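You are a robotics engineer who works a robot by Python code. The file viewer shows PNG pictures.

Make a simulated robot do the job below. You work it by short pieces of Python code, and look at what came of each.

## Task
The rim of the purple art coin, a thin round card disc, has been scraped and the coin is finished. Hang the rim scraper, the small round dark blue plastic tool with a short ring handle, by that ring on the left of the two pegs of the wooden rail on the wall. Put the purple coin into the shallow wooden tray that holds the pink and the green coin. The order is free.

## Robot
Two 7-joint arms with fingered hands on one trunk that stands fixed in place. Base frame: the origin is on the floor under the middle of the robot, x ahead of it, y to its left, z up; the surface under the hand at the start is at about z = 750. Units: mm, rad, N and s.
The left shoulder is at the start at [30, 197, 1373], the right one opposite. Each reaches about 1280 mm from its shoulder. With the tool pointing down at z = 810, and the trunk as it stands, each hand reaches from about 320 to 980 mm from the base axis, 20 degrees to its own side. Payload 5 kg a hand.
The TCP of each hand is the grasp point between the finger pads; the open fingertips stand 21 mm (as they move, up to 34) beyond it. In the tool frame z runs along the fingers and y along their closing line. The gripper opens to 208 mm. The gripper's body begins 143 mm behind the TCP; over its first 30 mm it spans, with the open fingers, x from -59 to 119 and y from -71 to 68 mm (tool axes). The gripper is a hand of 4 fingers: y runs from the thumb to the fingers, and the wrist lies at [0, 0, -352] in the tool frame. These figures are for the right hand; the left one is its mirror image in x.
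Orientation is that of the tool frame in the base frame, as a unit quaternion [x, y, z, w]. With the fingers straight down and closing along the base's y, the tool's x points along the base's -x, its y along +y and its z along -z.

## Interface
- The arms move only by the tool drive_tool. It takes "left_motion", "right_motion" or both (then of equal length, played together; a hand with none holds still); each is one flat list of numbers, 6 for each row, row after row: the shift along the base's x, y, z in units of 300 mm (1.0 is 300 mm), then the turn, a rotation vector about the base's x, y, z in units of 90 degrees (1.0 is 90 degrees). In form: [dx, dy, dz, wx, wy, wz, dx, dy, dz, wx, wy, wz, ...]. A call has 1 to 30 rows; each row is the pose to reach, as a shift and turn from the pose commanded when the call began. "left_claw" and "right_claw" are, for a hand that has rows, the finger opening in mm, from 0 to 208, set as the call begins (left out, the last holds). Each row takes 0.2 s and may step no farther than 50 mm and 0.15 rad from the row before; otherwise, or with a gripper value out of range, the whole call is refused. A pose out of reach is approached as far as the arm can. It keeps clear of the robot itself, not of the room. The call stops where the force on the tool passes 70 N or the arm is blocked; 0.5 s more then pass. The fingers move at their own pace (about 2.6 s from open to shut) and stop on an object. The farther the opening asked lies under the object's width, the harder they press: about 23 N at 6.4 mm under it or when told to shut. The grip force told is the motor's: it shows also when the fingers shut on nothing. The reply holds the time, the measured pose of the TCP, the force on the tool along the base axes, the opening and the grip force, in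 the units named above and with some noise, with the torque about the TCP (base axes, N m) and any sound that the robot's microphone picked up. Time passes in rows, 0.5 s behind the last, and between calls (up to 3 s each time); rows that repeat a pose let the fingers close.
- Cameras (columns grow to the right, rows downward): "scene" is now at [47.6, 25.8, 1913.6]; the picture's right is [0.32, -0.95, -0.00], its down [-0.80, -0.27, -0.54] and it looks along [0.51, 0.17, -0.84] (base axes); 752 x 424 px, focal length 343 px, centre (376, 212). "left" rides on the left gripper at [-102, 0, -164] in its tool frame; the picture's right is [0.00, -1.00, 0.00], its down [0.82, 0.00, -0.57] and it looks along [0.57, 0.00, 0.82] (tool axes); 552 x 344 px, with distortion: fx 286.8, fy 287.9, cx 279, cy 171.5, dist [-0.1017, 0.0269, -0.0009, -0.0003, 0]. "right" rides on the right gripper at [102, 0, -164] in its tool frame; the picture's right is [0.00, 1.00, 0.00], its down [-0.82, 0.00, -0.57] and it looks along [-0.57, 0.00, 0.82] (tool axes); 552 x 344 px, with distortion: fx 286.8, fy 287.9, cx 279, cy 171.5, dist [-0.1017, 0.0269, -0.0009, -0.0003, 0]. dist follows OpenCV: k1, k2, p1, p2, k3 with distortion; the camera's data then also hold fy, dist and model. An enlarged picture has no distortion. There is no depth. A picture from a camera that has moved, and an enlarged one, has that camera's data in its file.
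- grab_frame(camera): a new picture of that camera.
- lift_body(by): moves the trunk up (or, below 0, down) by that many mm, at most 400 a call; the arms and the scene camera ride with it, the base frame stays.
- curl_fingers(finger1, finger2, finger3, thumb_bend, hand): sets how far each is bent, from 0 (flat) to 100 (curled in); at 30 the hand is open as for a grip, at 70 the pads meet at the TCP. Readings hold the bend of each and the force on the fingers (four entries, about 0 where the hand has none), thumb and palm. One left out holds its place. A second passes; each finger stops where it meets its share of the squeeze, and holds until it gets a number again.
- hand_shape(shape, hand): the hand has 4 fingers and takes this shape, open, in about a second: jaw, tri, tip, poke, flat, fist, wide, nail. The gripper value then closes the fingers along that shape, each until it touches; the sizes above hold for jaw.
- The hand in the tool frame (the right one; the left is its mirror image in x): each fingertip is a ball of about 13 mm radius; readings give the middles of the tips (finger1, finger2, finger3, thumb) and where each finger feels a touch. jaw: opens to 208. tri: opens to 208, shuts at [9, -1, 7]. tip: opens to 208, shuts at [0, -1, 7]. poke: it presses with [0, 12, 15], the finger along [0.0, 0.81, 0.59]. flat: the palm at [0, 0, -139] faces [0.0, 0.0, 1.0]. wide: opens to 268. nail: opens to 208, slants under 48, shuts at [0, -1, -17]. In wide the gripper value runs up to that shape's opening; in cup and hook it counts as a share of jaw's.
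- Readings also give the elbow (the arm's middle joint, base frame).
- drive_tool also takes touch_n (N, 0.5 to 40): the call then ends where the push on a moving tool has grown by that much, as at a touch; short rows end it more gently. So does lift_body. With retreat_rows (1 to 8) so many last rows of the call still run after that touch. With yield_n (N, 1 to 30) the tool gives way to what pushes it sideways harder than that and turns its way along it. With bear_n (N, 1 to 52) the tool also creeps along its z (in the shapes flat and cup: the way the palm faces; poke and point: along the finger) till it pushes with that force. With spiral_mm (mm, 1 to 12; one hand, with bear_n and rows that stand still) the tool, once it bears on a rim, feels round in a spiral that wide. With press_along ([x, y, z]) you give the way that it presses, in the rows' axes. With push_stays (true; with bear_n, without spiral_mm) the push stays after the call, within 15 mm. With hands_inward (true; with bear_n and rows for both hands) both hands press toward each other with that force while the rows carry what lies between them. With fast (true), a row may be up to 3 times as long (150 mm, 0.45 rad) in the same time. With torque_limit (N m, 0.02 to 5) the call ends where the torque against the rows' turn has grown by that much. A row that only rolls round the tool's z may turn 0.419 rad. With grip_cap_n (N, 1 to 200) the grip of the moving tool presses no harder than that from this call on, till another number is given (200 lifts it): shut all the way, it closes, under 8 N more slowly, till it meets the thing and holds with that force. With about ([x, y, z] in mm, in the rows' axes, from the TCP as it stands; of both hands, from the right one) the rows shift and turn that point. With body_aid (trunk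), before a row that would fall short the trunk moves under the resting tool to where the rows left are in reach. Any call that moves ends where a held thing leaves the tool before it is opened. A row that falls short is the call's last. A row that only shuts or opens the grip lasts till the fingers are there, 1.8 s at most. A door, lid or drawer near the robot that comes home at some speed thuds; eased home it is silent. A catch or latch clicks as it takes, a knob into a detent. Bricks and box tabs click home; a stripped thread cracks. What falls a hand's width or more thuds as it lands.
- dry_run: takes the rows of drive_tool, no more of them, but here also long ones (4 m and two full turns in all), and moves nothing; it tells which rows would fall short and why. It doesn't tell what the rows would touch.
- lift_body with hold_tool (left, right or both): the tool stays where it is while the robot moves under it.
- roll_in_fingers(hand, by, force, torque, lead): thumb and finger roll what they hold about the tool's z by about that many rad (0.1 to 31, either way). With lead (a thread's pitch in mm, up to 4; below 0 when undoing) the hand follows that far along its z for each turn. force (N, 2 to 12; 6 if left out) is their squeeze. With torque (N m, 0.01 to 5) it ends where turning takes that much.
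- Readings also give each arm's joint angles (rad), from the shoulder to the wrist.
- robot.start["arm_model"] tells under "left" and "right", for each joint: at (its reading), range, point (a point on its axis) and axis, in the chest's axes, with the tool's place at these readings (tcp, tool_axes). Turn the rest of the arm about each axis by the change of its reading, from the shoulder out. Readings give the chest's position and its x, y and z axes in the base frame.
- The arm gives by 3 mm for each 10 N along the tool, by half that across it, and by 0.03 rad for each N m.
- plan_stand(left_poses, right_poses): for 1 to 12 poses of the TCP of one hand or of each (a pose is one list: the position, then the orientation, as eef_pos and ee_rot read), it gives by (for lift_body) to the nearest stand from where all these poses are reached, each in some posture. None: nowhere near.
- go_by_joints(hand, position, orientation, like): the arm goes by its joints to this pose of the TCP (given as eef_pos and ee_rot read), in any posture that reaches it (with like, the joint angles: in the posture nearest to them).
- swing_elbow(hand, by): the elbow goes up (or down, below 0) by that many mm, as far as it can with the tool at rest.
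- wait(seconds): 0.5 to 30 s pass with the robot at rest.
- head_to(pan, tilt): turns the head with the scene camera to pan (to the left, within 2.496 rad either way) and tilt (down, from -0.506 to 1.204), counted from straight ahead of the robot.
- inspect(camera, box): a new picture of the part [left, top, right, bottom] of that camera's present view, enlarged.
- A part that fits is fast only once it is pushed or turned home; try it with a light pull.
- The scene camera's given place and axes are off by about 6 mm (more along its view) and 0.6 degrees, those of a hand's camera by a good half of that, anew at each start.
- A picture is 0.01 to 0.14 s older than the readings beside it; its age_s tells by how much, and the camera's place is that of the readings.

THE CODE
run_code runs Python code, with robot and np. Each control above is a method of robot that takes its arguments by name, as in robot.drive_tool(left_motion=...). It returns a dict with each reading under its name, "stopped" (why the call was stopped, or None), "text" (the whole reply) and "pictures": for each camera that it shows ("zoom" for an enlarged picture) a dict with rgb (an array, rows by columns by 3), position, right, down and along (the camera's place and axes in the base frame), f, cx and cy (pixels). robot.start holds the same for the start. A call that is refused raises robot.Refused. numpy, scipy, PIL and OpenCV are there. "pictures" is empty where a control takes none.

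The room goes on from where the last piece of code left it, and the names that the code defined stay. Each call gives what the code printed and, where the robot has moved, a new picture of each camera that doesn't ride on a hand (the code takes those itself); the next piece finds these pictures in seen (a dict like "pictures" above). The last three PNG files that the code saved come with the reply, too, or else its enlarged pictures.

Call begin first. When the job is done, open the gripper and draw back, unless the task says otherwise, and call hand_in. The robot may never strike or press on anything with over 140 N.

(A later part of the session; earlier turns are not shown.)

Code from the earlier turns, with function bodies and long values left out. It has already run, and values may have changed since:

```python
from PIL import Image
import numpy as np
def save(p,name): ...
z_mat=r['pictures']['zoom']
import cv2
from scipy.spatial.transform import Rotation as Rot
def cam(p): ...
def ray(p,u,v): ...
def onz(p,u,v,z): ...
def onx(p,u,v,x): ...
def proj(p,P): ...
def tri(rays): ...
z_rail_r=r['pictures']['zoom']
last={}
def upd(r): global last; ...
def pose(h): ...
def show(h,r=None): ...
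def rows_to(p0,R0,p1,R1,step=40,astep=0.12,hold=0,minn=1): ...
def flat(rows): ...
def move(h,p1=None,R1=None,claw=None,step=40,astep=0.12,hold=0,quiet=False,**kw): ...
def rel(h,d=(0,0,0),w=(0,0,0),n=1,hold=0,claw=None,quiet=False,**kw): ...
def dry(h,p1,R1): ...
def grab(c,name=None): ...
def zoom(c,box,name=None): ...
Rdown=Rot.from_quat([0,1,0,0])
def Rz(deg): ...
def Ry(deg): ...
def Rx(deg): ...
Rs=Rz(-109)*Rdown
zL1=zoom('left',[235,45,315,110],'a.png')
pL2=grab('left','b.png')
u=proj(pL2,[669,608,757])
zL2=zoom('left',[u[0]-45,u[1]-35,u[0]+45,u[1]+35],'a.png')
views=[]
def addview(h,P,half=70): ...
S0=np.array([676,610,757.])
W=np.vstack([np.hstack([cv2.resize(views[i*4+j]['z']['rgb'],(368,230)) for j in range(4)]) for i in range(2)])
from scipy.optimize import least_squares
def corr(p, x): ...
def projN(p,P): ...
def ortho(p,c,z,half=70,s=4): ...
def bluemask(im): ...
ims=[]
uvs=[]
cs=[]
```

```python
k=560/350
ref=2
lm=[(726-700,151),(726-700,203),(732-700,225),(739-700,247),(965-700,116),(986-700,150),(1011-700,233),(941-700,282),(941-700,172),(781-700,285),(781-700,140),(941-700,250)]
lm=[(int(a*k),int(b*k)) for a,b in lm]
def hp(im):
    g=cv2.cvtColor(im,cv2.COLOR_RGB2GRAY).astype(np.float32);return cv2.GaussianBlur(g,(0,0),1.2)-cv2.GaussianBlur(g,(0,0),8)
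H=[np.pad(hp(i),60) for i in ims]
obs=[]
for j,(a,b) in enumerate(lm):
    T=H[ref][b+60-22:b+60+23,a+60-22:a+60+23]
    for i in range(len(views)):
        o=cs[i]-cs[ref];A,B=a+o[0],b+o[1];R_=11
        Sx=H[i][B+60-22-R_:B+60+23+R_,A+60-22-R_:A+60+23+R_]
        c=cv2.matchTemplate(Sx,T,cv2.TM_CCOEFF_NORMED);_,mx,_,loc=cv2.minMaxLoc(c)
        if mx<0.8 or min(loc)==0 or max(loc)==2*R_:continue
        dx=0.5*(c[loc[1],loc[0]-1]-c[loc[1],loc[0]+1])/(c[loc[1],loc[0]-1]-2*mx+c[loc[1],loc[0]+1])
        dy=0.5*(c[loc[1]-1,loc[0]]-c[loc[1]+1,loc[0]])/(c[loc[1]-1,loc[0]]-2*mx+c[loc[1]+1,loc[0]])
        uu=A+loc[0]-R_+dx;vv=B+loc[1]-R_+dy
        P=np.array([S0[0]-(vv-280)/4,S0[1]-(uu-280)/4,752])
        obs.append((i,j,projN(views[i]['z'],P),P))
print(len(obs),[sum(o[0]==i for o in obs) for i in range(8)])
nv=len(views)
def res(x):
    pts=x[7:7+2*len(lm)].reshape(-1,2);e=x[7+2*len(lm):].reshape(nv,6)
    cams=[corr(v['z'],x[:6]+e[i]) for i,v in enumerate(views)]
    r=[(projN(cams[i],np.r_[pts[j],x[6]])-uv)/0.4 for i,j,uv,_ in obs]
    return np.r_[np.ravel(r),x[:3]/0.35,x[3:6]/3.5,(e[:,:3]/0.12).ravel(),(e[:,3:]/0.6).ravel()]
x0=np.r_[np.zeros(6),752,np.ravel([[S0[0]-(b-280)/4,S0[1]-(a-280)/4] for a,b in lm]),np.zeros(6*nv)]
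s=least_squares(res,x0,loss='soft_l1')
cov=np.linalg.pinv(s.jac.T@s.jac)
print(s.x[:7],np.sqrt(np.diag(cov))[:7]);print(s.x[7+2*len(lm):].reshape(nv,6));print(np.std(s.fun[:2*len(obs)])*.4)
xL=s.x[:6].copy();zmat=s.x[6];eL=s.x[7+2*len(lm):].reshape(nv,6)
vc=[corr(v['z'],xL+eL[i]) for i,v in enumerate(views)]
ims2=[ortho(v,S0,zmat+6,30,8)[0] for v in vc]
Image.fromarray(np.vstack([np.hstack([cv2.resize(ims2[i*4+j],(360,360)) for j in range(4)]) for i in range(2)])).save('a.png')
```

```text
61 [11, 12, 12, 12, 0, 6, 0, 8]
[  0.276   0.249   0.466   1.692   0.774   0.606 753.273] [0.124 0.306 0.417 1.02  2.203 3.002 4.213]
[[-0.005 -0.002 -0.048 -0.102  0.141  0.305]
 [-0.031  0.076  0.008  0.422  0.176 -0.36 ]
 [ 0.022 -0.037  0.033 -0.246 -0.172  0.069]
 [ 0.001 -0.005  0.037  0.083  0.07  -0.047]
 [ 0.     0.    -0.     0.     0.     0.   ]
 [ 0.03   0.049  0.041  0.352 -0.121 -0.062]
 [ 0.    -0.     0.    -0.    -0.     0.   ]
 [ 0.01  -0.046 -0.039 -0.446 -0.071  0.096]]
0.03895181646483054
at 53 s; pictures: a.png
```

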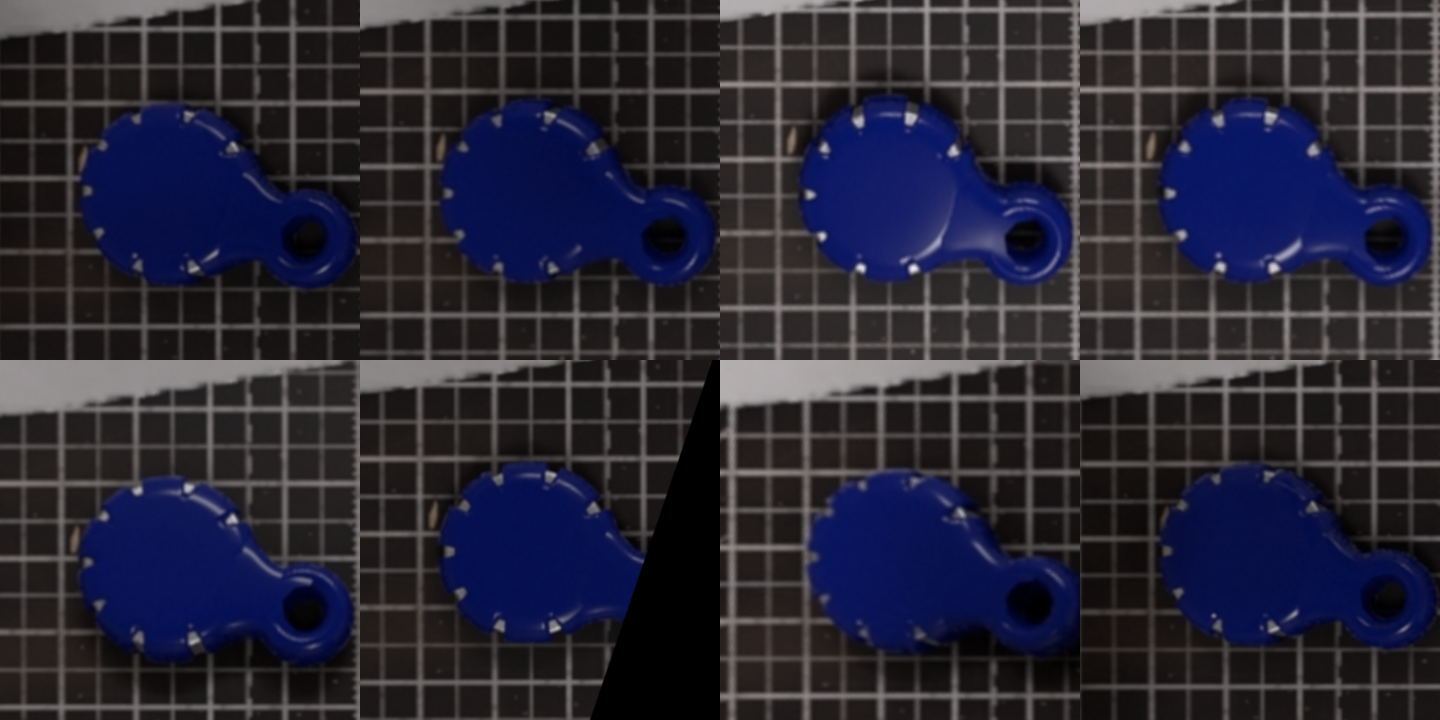

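```python
pts=s.x[7:7+2*len(lm)].reshape(-1,2).copy()
ims=[ortho(v,S0,zmat)[0] for v in vc]
H=[np.pad(hp(i),60) for i in ims]
obs=[]
for j,(px,py) in enumerate(pts):
    a=int(round((S0[1]-py)*4+280));b=int(round((S0[0]-px)*4+280))
    T=H[ref][b+60-22:b+60+23,a+60-22:a+60+23]
    for i in range(len(views)):
        A,B=a,b;R_=12
        Sx=H[i][B+60-22-R_:B+60+23+R_,A+60-22-R_:A+60+23+R_]
        c=cv2.matchTemplate(Sx,T,cv2.TM_CCOEFF_NORMED);_,mx,_,loc=cv2.minMaxLoc(c)
        if mx<0.8 or min(loc)==0 or max(loc)==2*R_:continue
        dx=0.5*(c[loc[1],loc[0]-1]-c[loc[1],loc[0]+1])/(c[loc[1],loc[0]-1]-2*mx+c[loc[1],loc[0]+1])
        dy=0.5*(c[loc[1]-1,loc[0]]-c[loc[1]+1,loc[0]])/(c[loc[1]-1,loc[0]]-2*mx+c[loc[1]+1,loc[0]])
        uu=A+loc[0]-R_+dx;vv=B+loc[1]-R_+dy
        P=np.array([S0[0]-(vv-280)/4,S0[1]-(uu-280)/4,zmat])
        obs.append((i,j,projN(vc[i],P),P))
print(len(obs),[sum(o[0]==i for o in obs) for i in range(8)])
s=least_squares(res,s.x,loss='soft_l1')
cov=np.linalg.pinv(s.jac.T@s.jac)
print(s.x[:7],np.sqrt(np.diag(cov))[:7]);print(s.x[7+2*len(lm):].reshape(nv,6));print(np.std(s.fun[:2*len(obs)])*.4)
xL=s.x[:6].copy();zmat=s.x[6];eL=s.x[7+2*len(lm):].reshape(nv,6)
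vc=[corr(v['z'],xL+eL[i]) for i,v in enumerate(views)]
out=[]
for dz in [3,6,9,12]:
    out.append(np.mean([ortho(vc[i],S0,zmat+dz,35,8)[0] for i in [0,1,2,3,4,6,7]],0))
Image.fromarray(np.clip(np.vstack([np.hstack(out[:2]),np.hstack(out[2:])])*1.6,0,255).astype(np.uint8)).save('a.png')
```

```text
82 [11, 12, 12, 12, 10, 6, 11, 8]
[  0.253   0.17    0.514   2.098   0.721   0.625 751.729] [0.103 0.233 0.321 0.88  2.174 2.982 3.951]
[[ 0.036  0.042 -0.026  0.155 -0.122  0.203]
 [-0.022  0.091  0.02   0.493  0.131 -0.363]
 [ 0.036 -0.065  0.032 -0.456 -0.228  0.059]
 [-0.009 -0.037  0.028 -0.056  0.184 -0.204]
 [-0.071 -0.065 -0.034 -0.314  0.351  0.548]
 [ 0.037  0.075  0.058  0.567 -0.145 -0.098]
 [-0.037  0.002 -0.017 -0.049  0.247 -0.102]
 [ 0.05  -0.01  -0.022 -0.148 -0.416  0.063]]
0.03954355981376565
at 53 s; pictures: a.png
```

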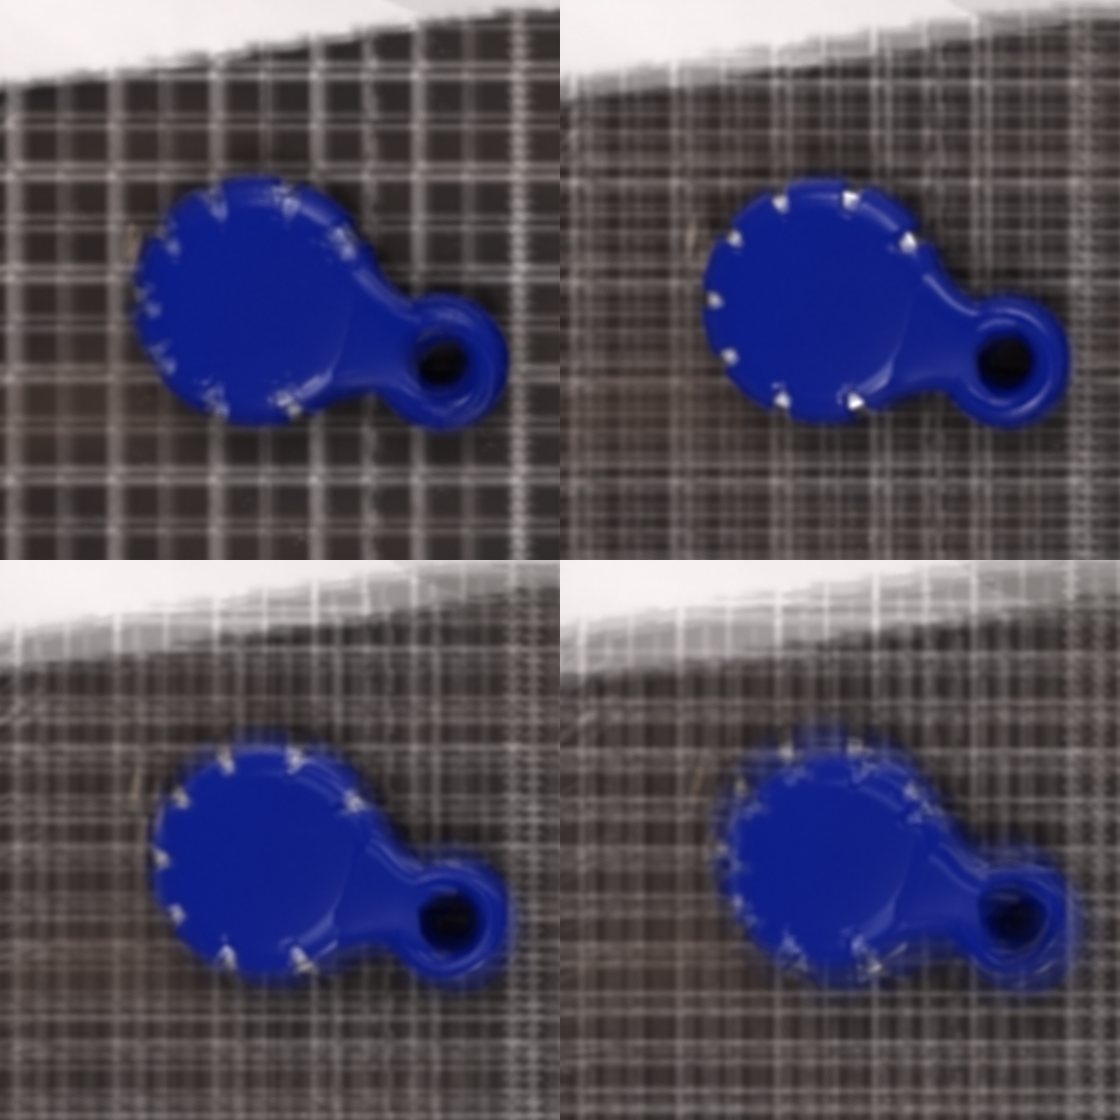

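```python
Sc=np.array([673.4,611.9,756.])
Rs=Rz(-108.8)*Rdown*Rx(-1.0)
print(Rs.as_matrix())
def tcp_for(P,R,off): return np.array(P,float)-R.apply(off)
offN=np.array([0,-1.6,-3])
tgt=tcp_for([Sc[0],Sc[1],772],Rs,offN)
move('left',tgt,Rs,claw=41,step=12,hold=2)
upd(robot.wait(seconds=0.5));show('left');print(tgt,last['left_fingertips'])
z=zoom('left',[195,95,355,195],'a.png')
zoom('scene',[255,170,335,220],'b.png')
```

```text
[[ 0.322  0.947  0.017]
 [ 0.947 -0.322 -0.006]
 [ 0.     0.017 -1.   ]]
t 54.2 stopped None | pos [674.8, 611.8, 767.0] rot [0.814, 0.581, 0.005, 0.006] F [-0.3, 0.0, -0.5] T [-0.03, -0.02, 0.01] w 39.4 grip 0.1 ff [0.0, 0.1, 0.0, 0.0, 0.0, 0.1]
t 54.7 stopped None | pos [674.8, 611.7, 767.1] rot [0.814, 0.581, 0.005, 0.006] F [1.0, 0.3, 0.0] T [0.03, -0.01, 0.0] w 39.4 grip 0.1 ff [0.0, 0.0, 0.0, 0.0, 0.0, 0.0]
[674.964 611.368 769.028] [[-36.6, 164.1, -19.5], [0.4, 33.0, -15.6], [37.5, 164.4, -20.0], [0.3, -35.3, -18.9]]
at 55 s; pictures: scene, a.png, b.png
```

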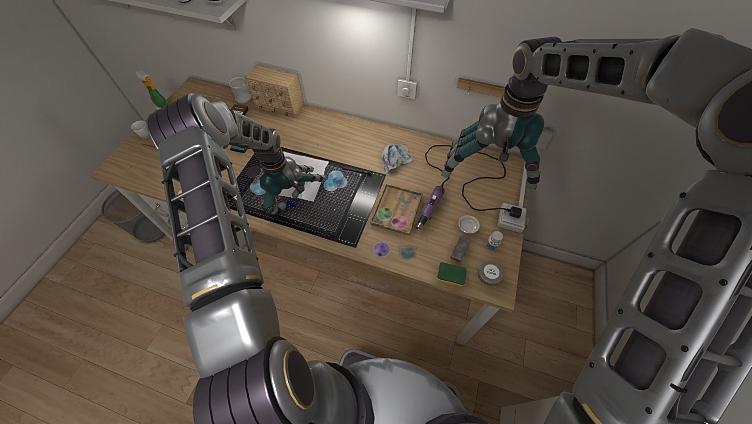

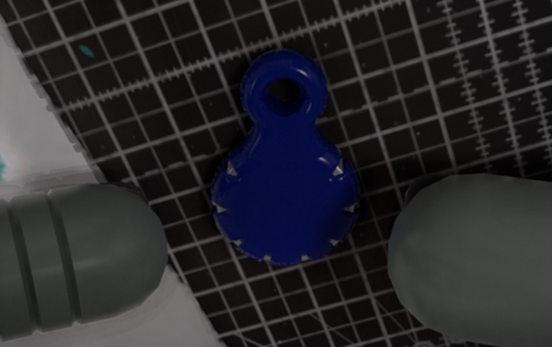

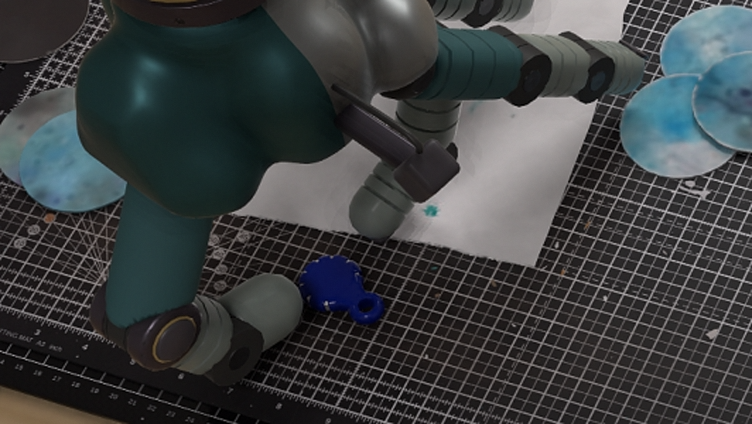

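```python
zc=corr(z,xL)
p,R=pose('left')
for nm,t in zip(['f2','th'],[last['left_fingertips'][1],last['left_fingertips'][3]]):
    print(nm,proj(zc,p+R.apply(t)))
c=onz(zc,286,203,zmat+7);print(c,R.inv().apply(c-p))
c=onz(zc,284,91,zmat+5);print(c,R.inv().apply(c-p))
def ontool(pc,u,v,p,R,zt):
    o,d=ray(pc,u,v);o=R.inv().apply(o-p);d=R.inv().apply(d);return o+d*(zt-o[2])/d[2]
print(ontool(zc,167,252,p,R,-15.6),ontool(zc,388,255,p,R,-18.9))
```

```text
f2 [ 97.646 278.52 ]
th [471.999 286.345]
[672.938 611.171 758.729] [-1.115 -1.719  8.344]
[665.513 588.625 756.729] [-24.853  -1.445  10.321]
[ -5.377  19.842 -15.6  ] [ -6.673 -19.681 -18.9  ]
at 55 s; pictures: none, as the robot has not moved
```

```python
print(proj(z,p+R.apply([0,33,-15.6])))
r=rel('left',d=np.array([0,0,-28])+R.apply([0,-1.2,0])*[1,1,0],n=14,touch_n=2.5)
print(r['text'][:200]); print(last['left_fingertips'])
z=zoom('left',[195,95,355,195],'a.png')
zoom('scene',[255,170,335,220],'b.png')
```

```text
[112.425 274.614]
t 56.8 stopped stopped in row 8 (left hand): the force on the tool changed by as much as was asked; the commanded pose now lies on the row's line, as far along as the tool got | pos [673.6, 611.9, 754.7] rot [0.814, 0.581, 0.004, 0.006] F [0.2, -0.8, 0.7] T [-0.03, 0.01, 0.01] w 40.2 grip 0.0 ff [0.0, 0.0, 0.0, 0.0, 0.0, 0.0]
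time_s: 56.8
left_eef_pos: [673.6, 611.9, 754.7]
left_ee_rot: [0.814, 0.581, 0.004, 0.006]
left_contact_force: [0.2, -0.8, 0.7]
left_ft_torque: [-0.03, 0.01, 0.01]
left_width: 40.2
left_finger_force: 
[[-36.6, 164.1, -19.5], [0.4, 33.0, -15.6], [37.5, 164.4, -20.0], [0.0, -36.6, -18.4]]
at 57 s; pictures: scene, a.png, b.png
```

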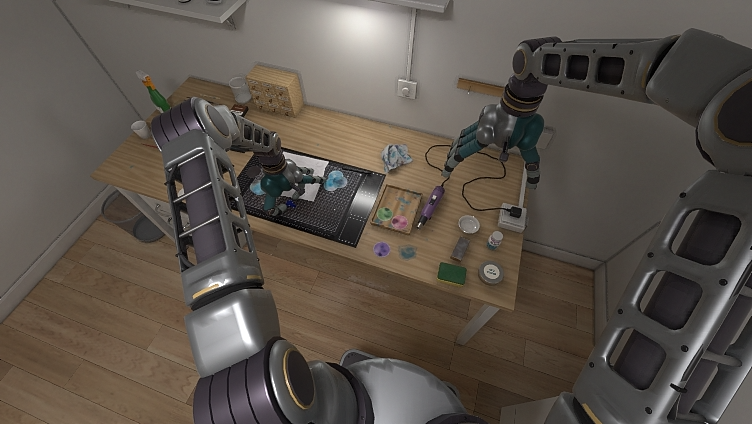

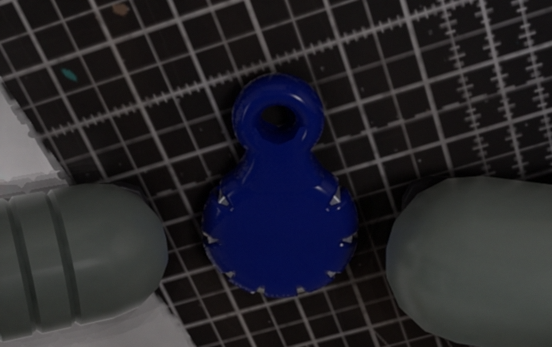

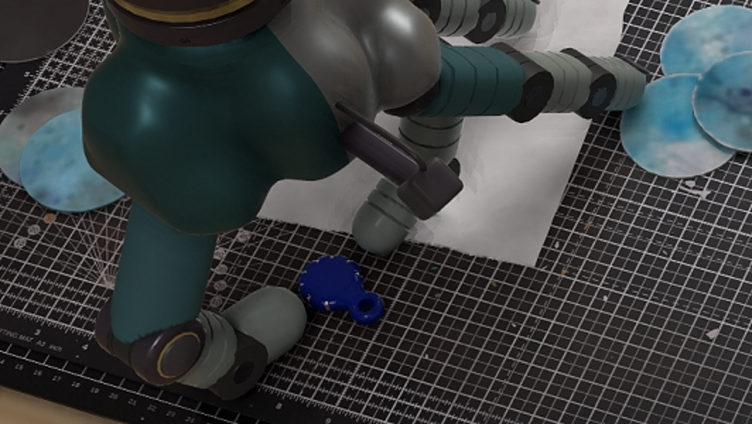

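```python
r=rel('left',hold=7,bear_n=3)
print(r['text'][:100]); print(last['left_fingertips'])
z=zoom('left',[195,95,355,195],'a.png')
zoom('scene',[265,185,315,220],'b.png')
zc=corr(z,xL);p,R=pose('left')
print(r['text'].split('head pan')[1])
```

```text
t 58.6 stopped None | pos [673.7, 611.9, 754.2] rot [0.814, 0.581, 0.005, 0.005] F [0.1, 0.1, 2.8] T [0.04, 0.07, -0.03] w 41.3 grip 0.1 ff [0.0, 0.6, 0.0, 0.0, 2.3, 0.0]
time_s: 58.6
left_eef_pos: [673.7, 611.9, 754.2]
left_ee_rot: [0.814, 0.581, 0.005, 0.005]
left_cont
[[-36.6, 164.1, -19.5], [0.0, 32.8, -16.6], [37.5, 164.4, -20.0], [0.0, -36.6, -18.4]]
, tilt: [0.328, 1.0]
at 59 s; pictures: scene, a.png, b.png
```

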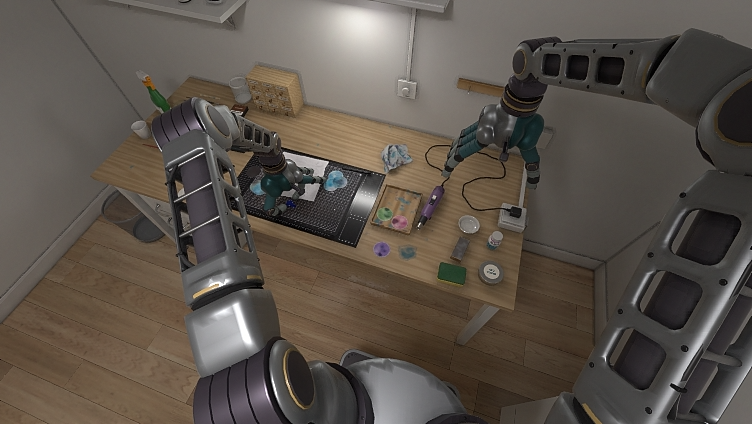

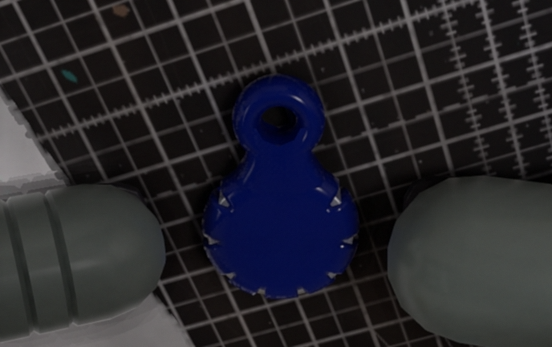

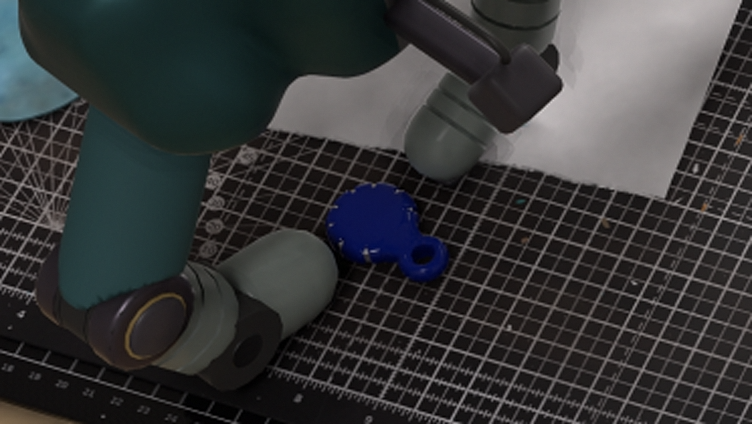

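```python
r=rel('left',hold=11,claw=0,bear_n=3,grip_cap_n=5)
print(last['left_fingertips']);print(r['text'].split('head pan')[1])
z=zoom('left',[195,95,355,195],'a.png')
zoom('scene',[265,185,315,220],'b.png')
```

```text
t 61.4 stopped None | pos [677.5, 610.9, 758.9] rot [0.814, 0.581, 0.014, 0.019] F [2.5, -1.5, 6.7] T [-0.31, -0.86, 0.04] w 20.5 grip 5.2 ff [3.3, 4.9, 0.1, 0.0, 4.7, 0.0]
[[-36.9, 141.5, -0.9], [0.4, 20.8, -16.1], [37.3, 144.1, -3.3], [-0.4, -28.8, -18.2]]
, tilt: [0.328, 1.0]
at 62 s; pictures: scene, a.png, b.png
```

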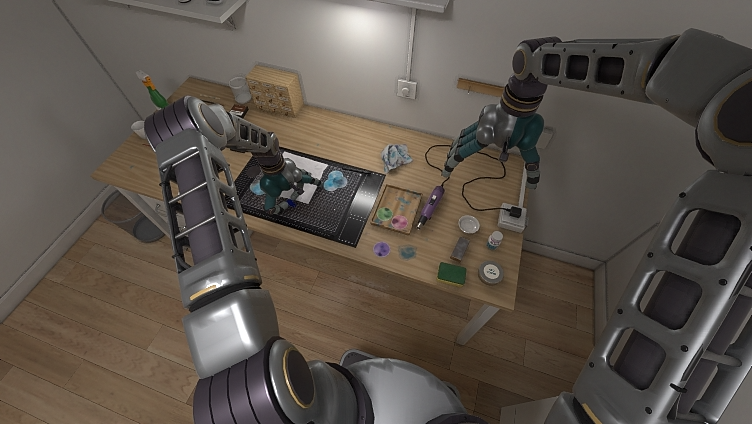

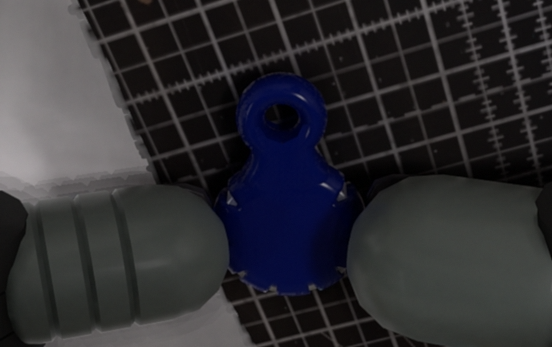

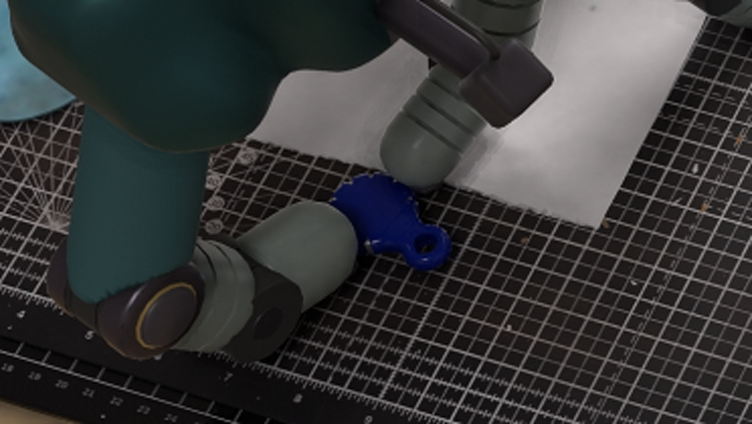

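```python
r=rel('left',d=(0,0,64),n=8,hold=2)
print(last['left_fingertips']);print(r['text'].split('head pan')[1])
z=zoom('left',[195,95,355,195],'a.png')
z_mat2=zoom('scene',[235,140,365,245],'b.png')
```

```text
t 64.5 stopped None | pos [672.8, 611.7, 820.4] rot [0.814, 0.581, 0.005, 0.006] F [1.3, -0.8, -0.7] T [0.0, -0.02, 0.01] w 20.3 grip 5.0 ff [0.0, 4.5, 0.1, 0.0, 4.3, 0.0]
[[-37.3, 131.6, 3.2], [0.4, 20.8, -16.1], [37.0, 131.1, 1.1], [0.5, -28.1, -18.1]]
, tilt: [0.328, 1.0]
at 65 s; pictures: scene, a.png, b.png
```

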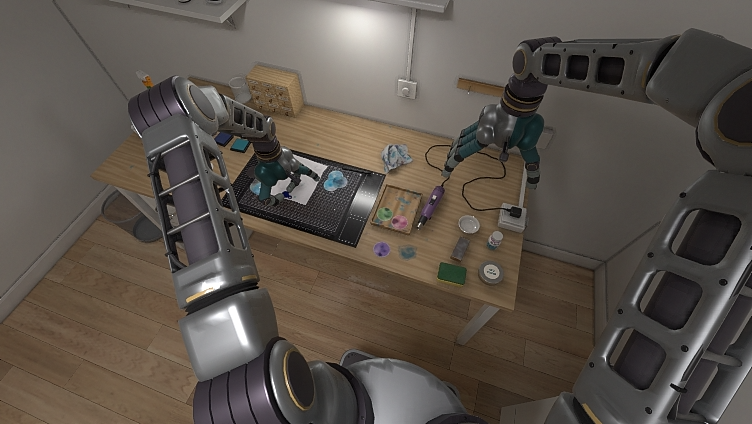

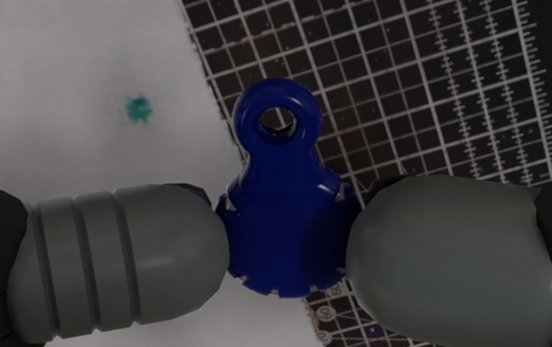

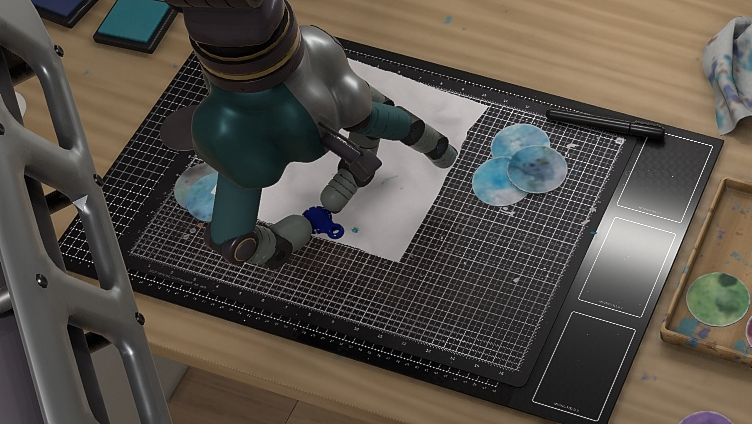

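```python
for a,b in [((490,88),(488,103)),((431,248),(399,264))]:
    print(onz(z_mat,*a,756),onz(z_mat2,*b,756))
sc=robot.start['pictures']['scene']
print('socket',onx(sc,398,79,1215),onx(sc,416,99,1215),'box',onx(sc,548,135,1215))
def Rfrom(z,x):
    z=np.array(z,float);z/=np.linalg.norm(z);x=np.array(x,float);x-=z*(x@z);x/=np.linalg.norm(x)
    return Rot.from_matrix(np.array([x,np.cross(z,x),z]).T)
a=np.radians(35)
Rv=Rfrom([np.cos(a),np.sin(a),-0.15],[np.sin(a),-np.cos(a),0.12])
Pv=np.array([1070,-200,1135.])
move('right',[720,-330,1170],Rdown,step=30)
print(dry('right',Pv,Rv))
print(dry('right',[950,-260,1135],Rv))
```

```text
[925.663 545.523 756.   ] [904.739 541.103 756.   ]
[711.809 519.342 756.   ] [683.055 543.264 756.   ]
socket [1215.     327.102 1028.076] [1215.     243.762  950.372] box [1215.    -306.573  917.671]
t 67.5 stopped None | pos [719.1, -331.3, 1172.4] rot [0.0, 1.0, -0.001, 0.0] F [0.3, -1.2, 0.2] T [-0.02, -0.01, -0.03] w 207.8 grip 0.1 ff [0.0, 0.0, 0.0, 0.0, 0.1, 0.0]
every row is in reach
right fingertips at the last pose, as now bent (base frame): [[1092.0, -246.0, 1022.0], [1071.0, -217.0, 1017.0], [1049.0, -187.0, 1013.0], [1081.0, -175.0, 1249.0]]
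every row is in reach
right fingertips at the last pose, as now bent (base frame): [[972.0, -306.0, 1022.0], [951.0, -277.0, 1017.0], [929.0, -247.0, 1013.0], [961.0, -235.0, 1249.0]]
at 68 s; pictures: scene
```

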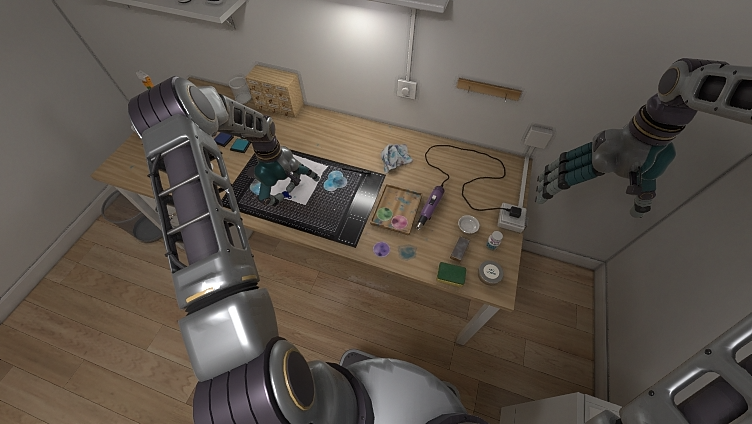

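```python
move('right',[950,-260,1135],Rv,step=30,astep=0.1)
print(last['right_joint angles'],last['right_elbow'])
pR1=grab('right','a.png')
peg=np.array([1158,45,1072.])
u=proj(pR1,peg+[20,0,0]);print(u)
zR1=zoom('right',[u[0]-46,u[1]-29,u[0]+46,u[1]+29],'b.png')
```

```text
t 73.6 stopped None | pos [949.5, -261.1, 1133.0] rot [0.693, -0.307, 0.332, -0.561] F [-0.5, 0.7, -0.7] T [0.0, 0.0, -0.04] w 207.8 grip 0.1 ff [0.1, 0.0, 0.1, 0.0, 0.0, 0.0]
[1.148, 1.372, 1.176, 1.58, -2.71, -0.188, -2.281] [260.9, -614.0, 1302.5]
[275.884 107.687]
at 74 s; pictures: scene, a.png, b.png
```

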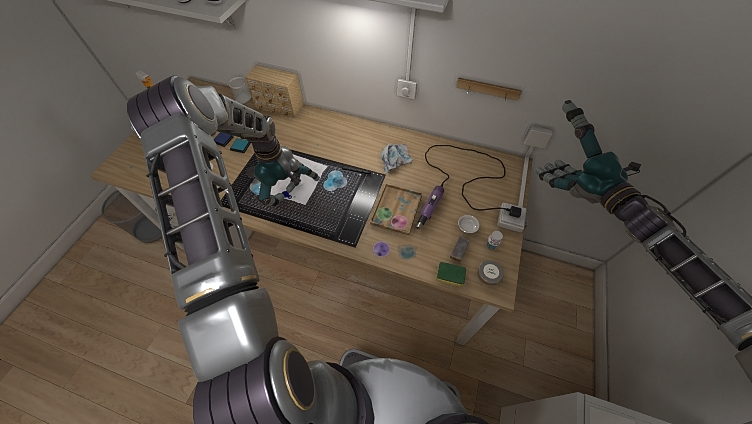

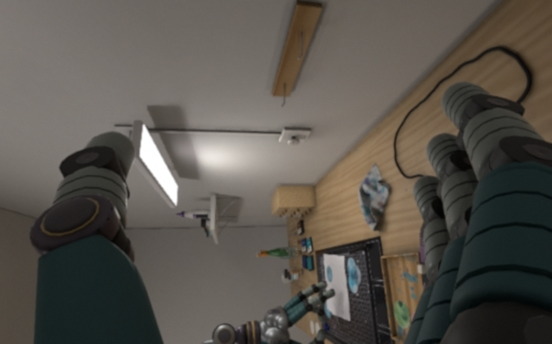

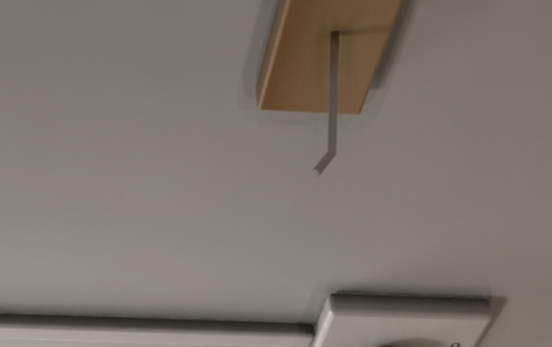

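```python
print(tri([ray(z_rail_r,422,247),ray(zR1,317,172)]))
print(tri([ray(z_rail_r,403,281),ray(zR1,335,34)]))
print(dry('right',Pv,Rv))
move('right',Pv,Rv,step=20,hold=2)
upd(robot.wait(seconds=0.5))
pR2=grab('right','a.png')
u=proj(pR2,peg+[35,0,-5]);print(u)
zR2=zoom('right',[u[0]-46,u[1]-35,u[0]+46,u[1]+35],'b.png')
zS=zoom('scene',[455,75,485,100],'c.png')
```

```text
(array([1187.066,   54.273, 1057.151]), [np.float64(0.5201675982839992), np.float64(0.5201675982843793)])
(array([1243.892,   54.414, 1047.264]), [np.float64(0.3626822154208849), np.float64(0.3626822154208343)])
every row is in reach
right fingertips at the last pose, as now bent (base frame): [[1092.0, -246.0, 1023.0], [1070.0, -216.0, 1019.0], [1049.0, -186.0, 1014.0], [1082.0, -174.0, 1251.0]]
t 75.9 stopped None | pos [1071.6, -198.4, 1134.1] rot [0.691, -0.312, 0.338, -0.558] F [-0.7, 0.5, -0.6] T [-0.01, 0.04, 0.01] w 207.8 grip 0.1 ff [0.0, 0.0, 0.1, 0.0, 0.0, 0.0]
[287.926 146.556]
at 76 s; pictures: scene, a.png, b.png, c.png
```

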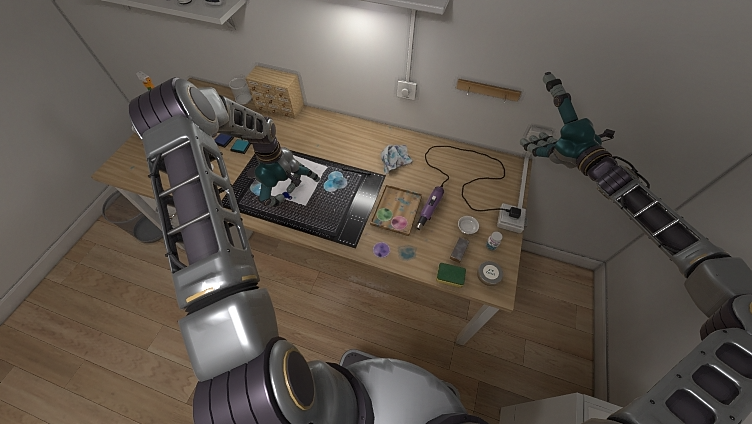

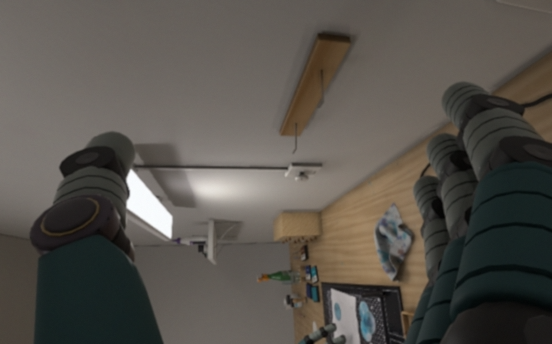

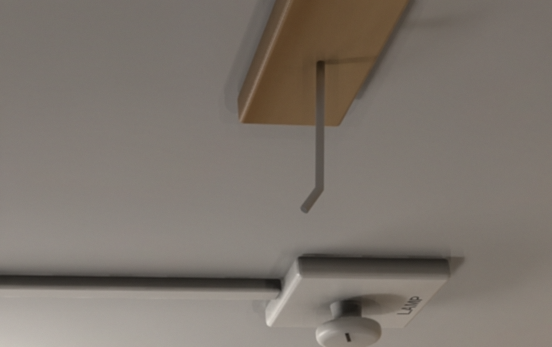

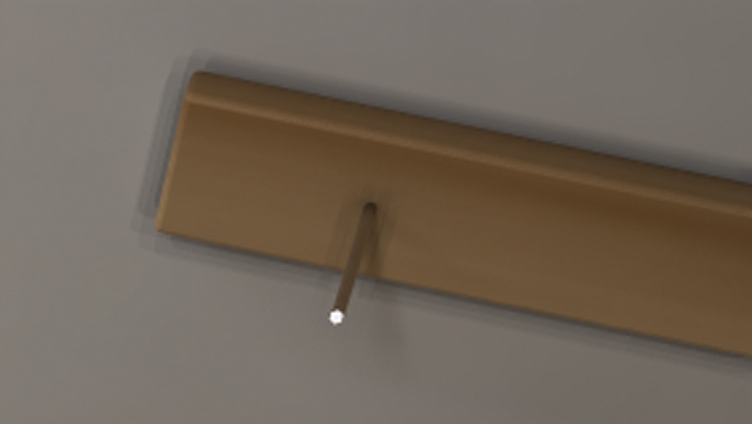

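```python
tipR,e=tri([ray(z_rail_r,422,247),ray(zR1,317,172),ray(zR2,304.5,209)]);print(tipR,e)
rootR,e=tri([ray(z_rail_r,403,281),ray(zR1,335,34),ray(zR2,320.5,64)]);print(rootR,e)
def ony(p,u,v,y):
    o,d=ray(p,u,v); return o+d*(y-o[1])/d[1]
for uv in [(304.5,209),(319.5,188),(320.5,64)]: print(ony(zR2,*uv,tipR[1]))
for uv in [(317,172),(332,153),(335,34)]: print(ony(zR1,*uv,tipR[1]))
move('left',[700,560,1000],step=20,hold=1)
for pitch in [0,15,30]:
    Rt=Ry(-90+pitch)*Rdown
    print(pitch,dry('left',[1225,56,1025],Rt))
```

```text
[1186.156   53.956 1057.3  ] [np.float64(0.31614947737579224), np.float64(0.9366819076029872), np.float64(0.6611284630246657)]
[1242.546   54.003 1047.429] [np.float64(0.18811316180134843), np.float64(1.0478361063354364), np.float64(0.9674880697935657)]
[1185.483   53.956 1057.12 ]
[1193.427   53.956 1051.259]
[1241.525   53.956 1047.113]
[1187.113   53.956 1057.683]
[1194.925   53.956 1051.942]
[1243.722   53.956 1047.7  ]
t 79.7 stopped None | pos [699.0, 560.0, 1001.8] rot [0.814, 0.581, 0.007, 0.007] F [-0.5, -0.6, -0.6] T [-0.03, -0.01, -0.02] w 20.5 grip 5.1 ff [0.0, 4.4, 0.0, 0.0, 4.4, 0.1]
0 every row is in reach
left fingertips at the last pose, as now bent (base frame): [[1229.0, 187.0, 1061.0], [1210.0, 77.0, 1024.0], [1229.0, 187.0, 987.0], [1208.0, 28.0, 1024.0]]
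15 every row is in reach
left fingertips at the last pose, as now bent (base frame): [[1239.0, 187.0, 1059.0], [1211.0, 77.0, 1028.0], [1220.0, 187.0, 987.0], [1209.0, 28.0, 1029.0]]
30 every row is in reach
left fingertips at the last pose, as now bent (base frame): [[1247.0, 187.0, 1054.0], [1212.0, 77.0, 1032.0], [1210.0, 187.0, 990.0], [1211.0, 28.0, 1033.0]]
at 80 s; pictures: scene
```

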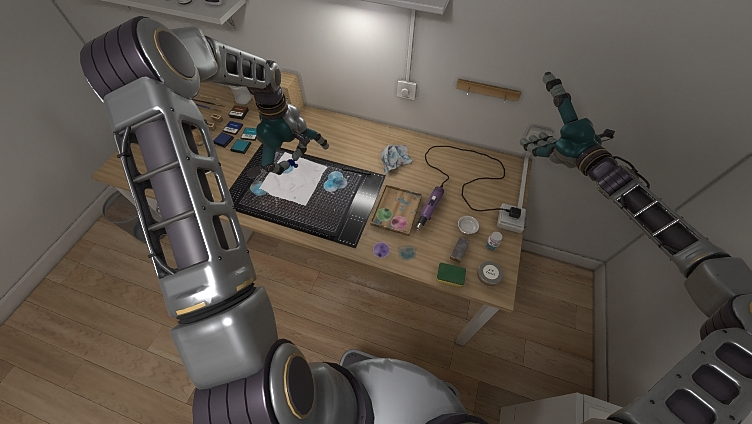

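```python
r=upd(robot.lift_body(by=-150,hold_tool='both'));show('left');show('right');print(last['chest position'])
Rp=Ry(-70)*Rdown
print(dry('left',[850,300,1060],Rp))
move('left',[850,300,1060],Rp,step=25,astep=0.085)
print(last['left_joint angles'],last['left_elbow'])
move('left',[1050,58,1080],Rp,step=20,hold=2)
print(last['left_joint angles'],last['left_elbow'])
upd(robot.wait(seconds=0.5))
pA=grab('left','a.png');poseA=pose('left')
zA=zoom('left',[215,55,335,185],'b.png')
pR3=grab('right','c.png')
```

```text
t 82.6 stopped None | pos [699.4, 559.8, 1001.9] rot [0.814, 0.581, 0.007, 0.007] F [-0.9, 0.5, -0.2] T [0.0, 0.02, 0.01] w 20.5 grip 5.1 ff [0.0, 4.4, 0.1, 0.0, 4.4, 0.0]
t 82.6 stopped None | pos [1070.6, -199.9, 1133.4] rot [0.691, -0.312, 0.338, -0.558] F [-0.2, -0.2, 0.2] T [-0.01, 0.01, 0.0] w 207.8 grip 0.0 ff [0.0, 0.0, 0.0, 0.1, 0.0, 0.1]
[6.3, -0.2, 1226.1]
every row is in reach
left fingertips at the last pose, as now bent (base frame): [[866.0, 431.0, 1094.0], [836.0, 321.0, 1065.0], [841.0, 431.0, 1024.0], [834.0, 272.0, 1066.0]]
t 88.8 stopped None | pos [852.2, 300.4, 1060.8] rot [0.0, 0.818, 0.0, 0.575] F [-0.4, -1.2, -0.1] T [0.0, 0.02, -0.01] w 20.5 grip 5.5 ff [0.0, 4.3, 0.0, 0.0, 4.4, 0.1]
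[1.211, 1.203, 1.325, 2.194, 0.291, -0.951, -0.093] [229.8, 633.6, 1242.1]
t 93.6 stopped None | pos [1049.5, 58.7, 1078.4] rot [0.001, 0.819, 0.0, 0.574] F [0.3, -0.3, 0.3] T [0.03, -0.02, 0.01] w 20.5 grip 4.9 ff [0.0, 4.4, 0.1, 0.0, 4.4, 0.1]
[0.541, 1.368, 1.225, 1.625, 0.379, -1.066, -0.14] [454.1, 418.0, 1224.9]
at 94 s; pictures: scene, a.png, b.png, c.png
```

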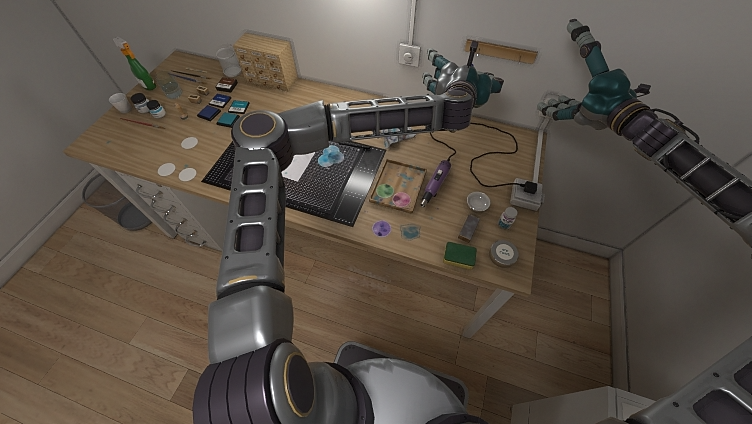

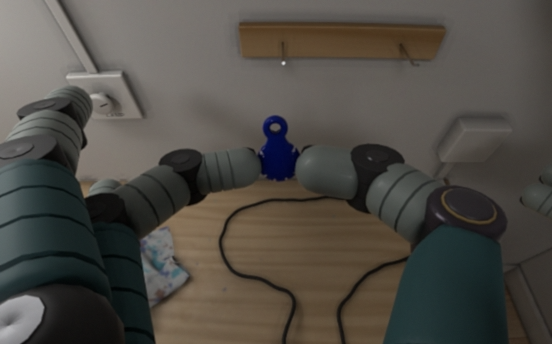

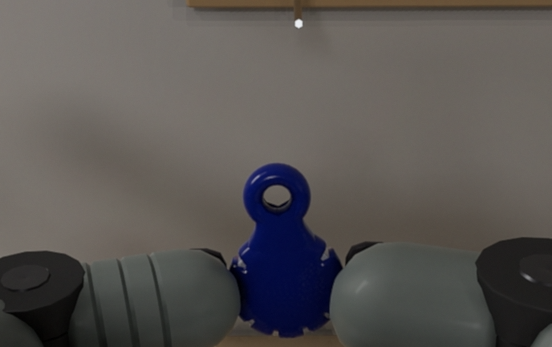

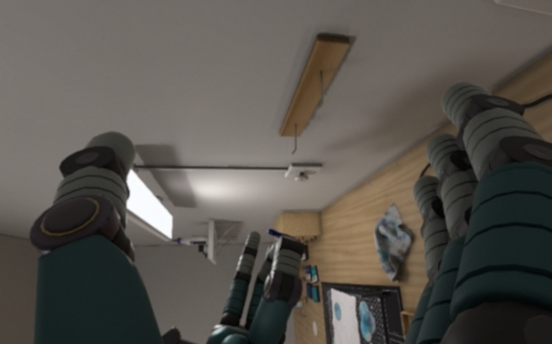

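```python
xL0=xL.copy()
xL=xL0.copy(); xL[3:6]+=-5*np.array([0,-0.57,0.82])
zc=corr(zA,xL);p,R=poseA
hole_t=ontool(zc,276.5,196,p,R,-7);print('hole in tool',hole_t)
print('tip from left',tri([ray(zc,298.5,23),ray(zR2,304.5,209)]))
print(proj(zc,tipR))
ax=Rp.apply([0,0,1])
tip=np.array([1185,54,1057.3])
tgt=tcp_for(tip-35*ax,Rp,hole_t);print(tgt)
move('left',tgt,Rp,step=12,hold=2)
upd(robot.wait(seconds=0.5));show('left')
def look2(boxL=(230,75,325,170)):
    global zLc,zRc
    zLc=zoom('left',boxL,'a.png')
    pr=grab('right');u=proj(pr,tipR+[0,0,-8])
    zRc=zoom('right',[u[0]-46,u[1]-35,u[0]+46,u[1]+35],'b.png')
look2()
```

```text
hole in tool [-22.495  -1.639  -7.   ]
tip from left (array([1183.593,   49.159, 1058.734]), [np.float64(0.41128817901192877), np.float64(0.4112881790119423)])
[285.968  23.539]
[1150.995   55.639 1045.739]
t 96.5 stopped None | pos [1148.7, 56.0, 1047.9] rot [0.001, 0.819, 0.0, 0.574] F [-0.1, -0.4, -0.1] T [0.01, 0.03, -0.02] w 20.5 grip 5.0 ff [0.0, 4.4, 0.1, 0.1, 4.4, 0.1]
t 97.0 stopped None | pos [1148.9, 55.7, 1047.6] rot [0.001, 0.819, 0.0, 0.574] F [-0.7, 0.7, -0.1] T [0.02, -0.03, 0.01] w 20.5 grip 5.1 ff [0.0, 4.4, 0.0, 0.0, 4.4, 0.1]
at 97 s; pictures: scene, a.png, b.png
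```

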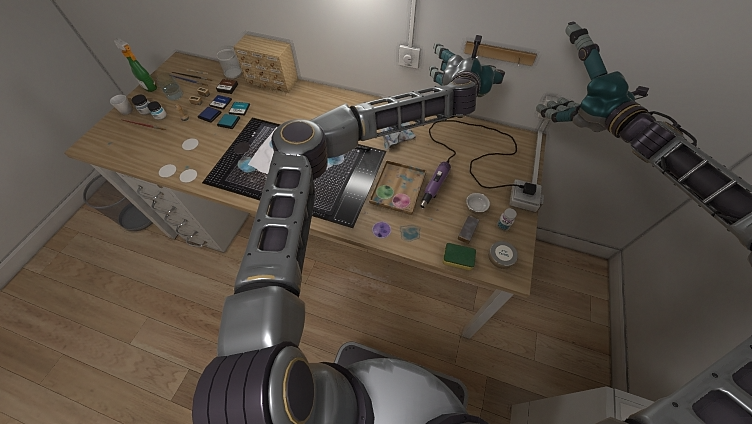

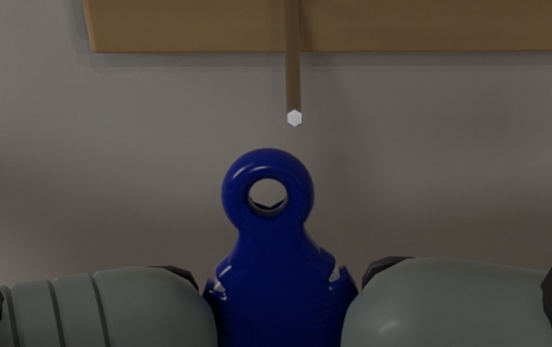

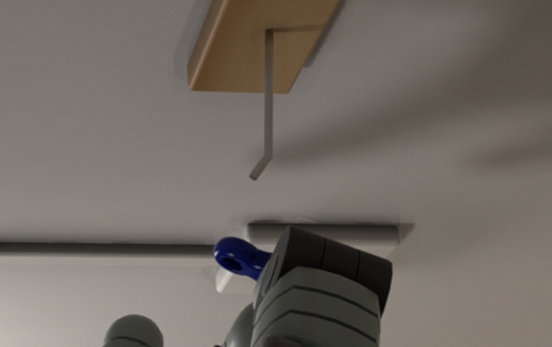

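```python
def pair(uvL,uvR): return tri([ray(corr(zLc,xL),*uvL),ray(zRc,*uvR)])
T_,e1=pair((294,118),(253,178));H_,e2=pair((268,195),(236,260));print(T_,e1,H_,e2,T_-H_)
p,R=pose('left');print('hole tool',R.inv().apply(H_-p))
ax2=np.array([np.cos(np.radians(30)),0,-np.sin(np.radians(30))])
d=T_-12*ax2-H_;print(d)
rel('left',d=d,n=6,hold=2)
upd(robot.wait(seconds=0.5));show('left')
look2()
```

```text
[1182.662   49.46  1058.182] [np.float64(0.3382930430012676), np.float64(0.3382930430010381)] [1155.081   54.444 1064.998] [np.float64(0.2609000736152428), np.float64(0.2609000736148012)] [27.581 -4.984 -6.815]
hole tool [-18.465  -1.226  -0.125]
[17.189 -4.984 -0.815]
t 98.6 stopped None | pos [1165.4, 49.5, 1045.9] rot [0.0, 0.819, 0.001, 0.574] F [-0.3, 0.1, -0.2] T [0.03, -0.02, -0.01] w 20.5 grip 5.2 ff [0.0, 4.4, 0.1, 0.0, 4.4, 0.0]
t 99.1 stopped None | pos [1165.4, 49.5, 1045.9] rot [0.0, 0.819, 0.001, 0.574] F [0.1, 0.3, 0.9] T [-0.01, 0.02, 0.01] w 20.5 grip 4.5 ff [0.0, 4.4, 0.2, 0.0, 4.5, 0.0]
at 99 s; pictures: scene, a.png, b.png
```

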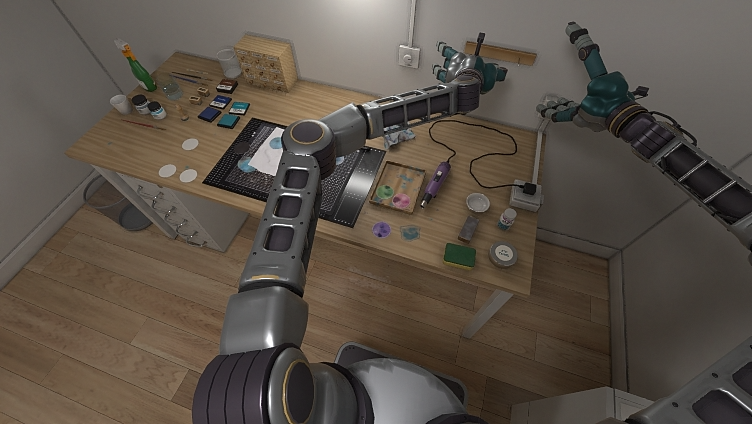

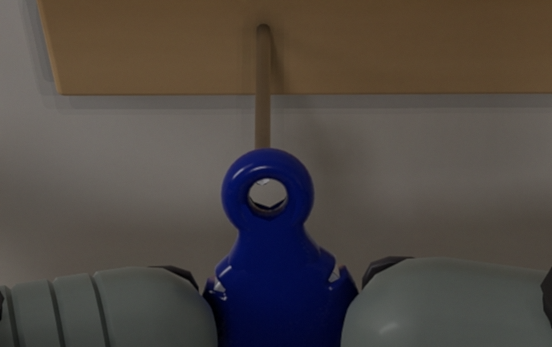

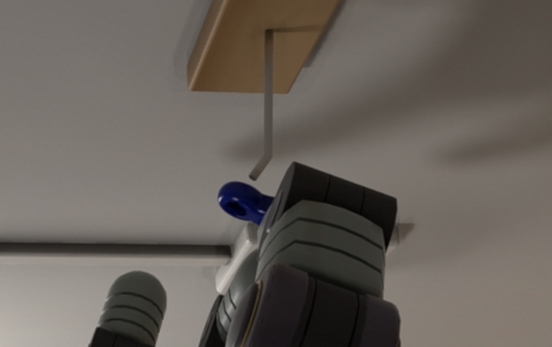

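```python
T_,e1=pair((262.5,177),(253,178));H_,e2=pair((268,195),(240,204.5));print(T_,e1,H_,e2,T_-H_)
d=T_-4*ax2-H_;print(d)
rel('left',d=d,n=6,hold=2,touch_n=2.5)
upd(robot.wait(seconds=0.5));show('left')
def look2():
    global zLc,zRc
    zLc=zoom('left',(245,100,305,150),'a.png')
    pr=grab('right');u=proj(pr,tipR+[15,0,-8])
    zRc=zoom('right',[u[0]-36,u[1]-24,u[0]+36,u[1]+24],'b.png')
look2()
```

```text
[1182.628   49.496 1057.922] [np.float64(0.5261786943079169), np.float64(0.5261786943077646)] [1172.512   48.409 1063.445] [np.float64(0.444300711433421), np.float64(0.4443007114330695)] [10.117  1.087 -5.523]
[ 6.653  1.087 -3.523]
t 100.9 stopped None | pos [1173.8, 49.4, 1042.7] rot [0.0, 0.819, 0.001, 0.574] F [-0.3, -0.4, -0.1] T [0.0, 0.02, -0.01] w 20.5 grip 5.2 ff [0.0, 4.3, 0.0, 0.0, 4.4, 0.0]
t 101.4 stopped None | pos [1173.8, 49.3, 1042.6] rot [0.0, 0.819, 0.001, 0.574] F [-0.8, 0.0, 0.1] T [0.0, 0.0, 0.03] w 20.5 grip 4.8 ff [0.0, 4.5, 0.0, 0.1, 4.4, 0.0]
at 101 s; pictures: scene, a.png, b.png
```

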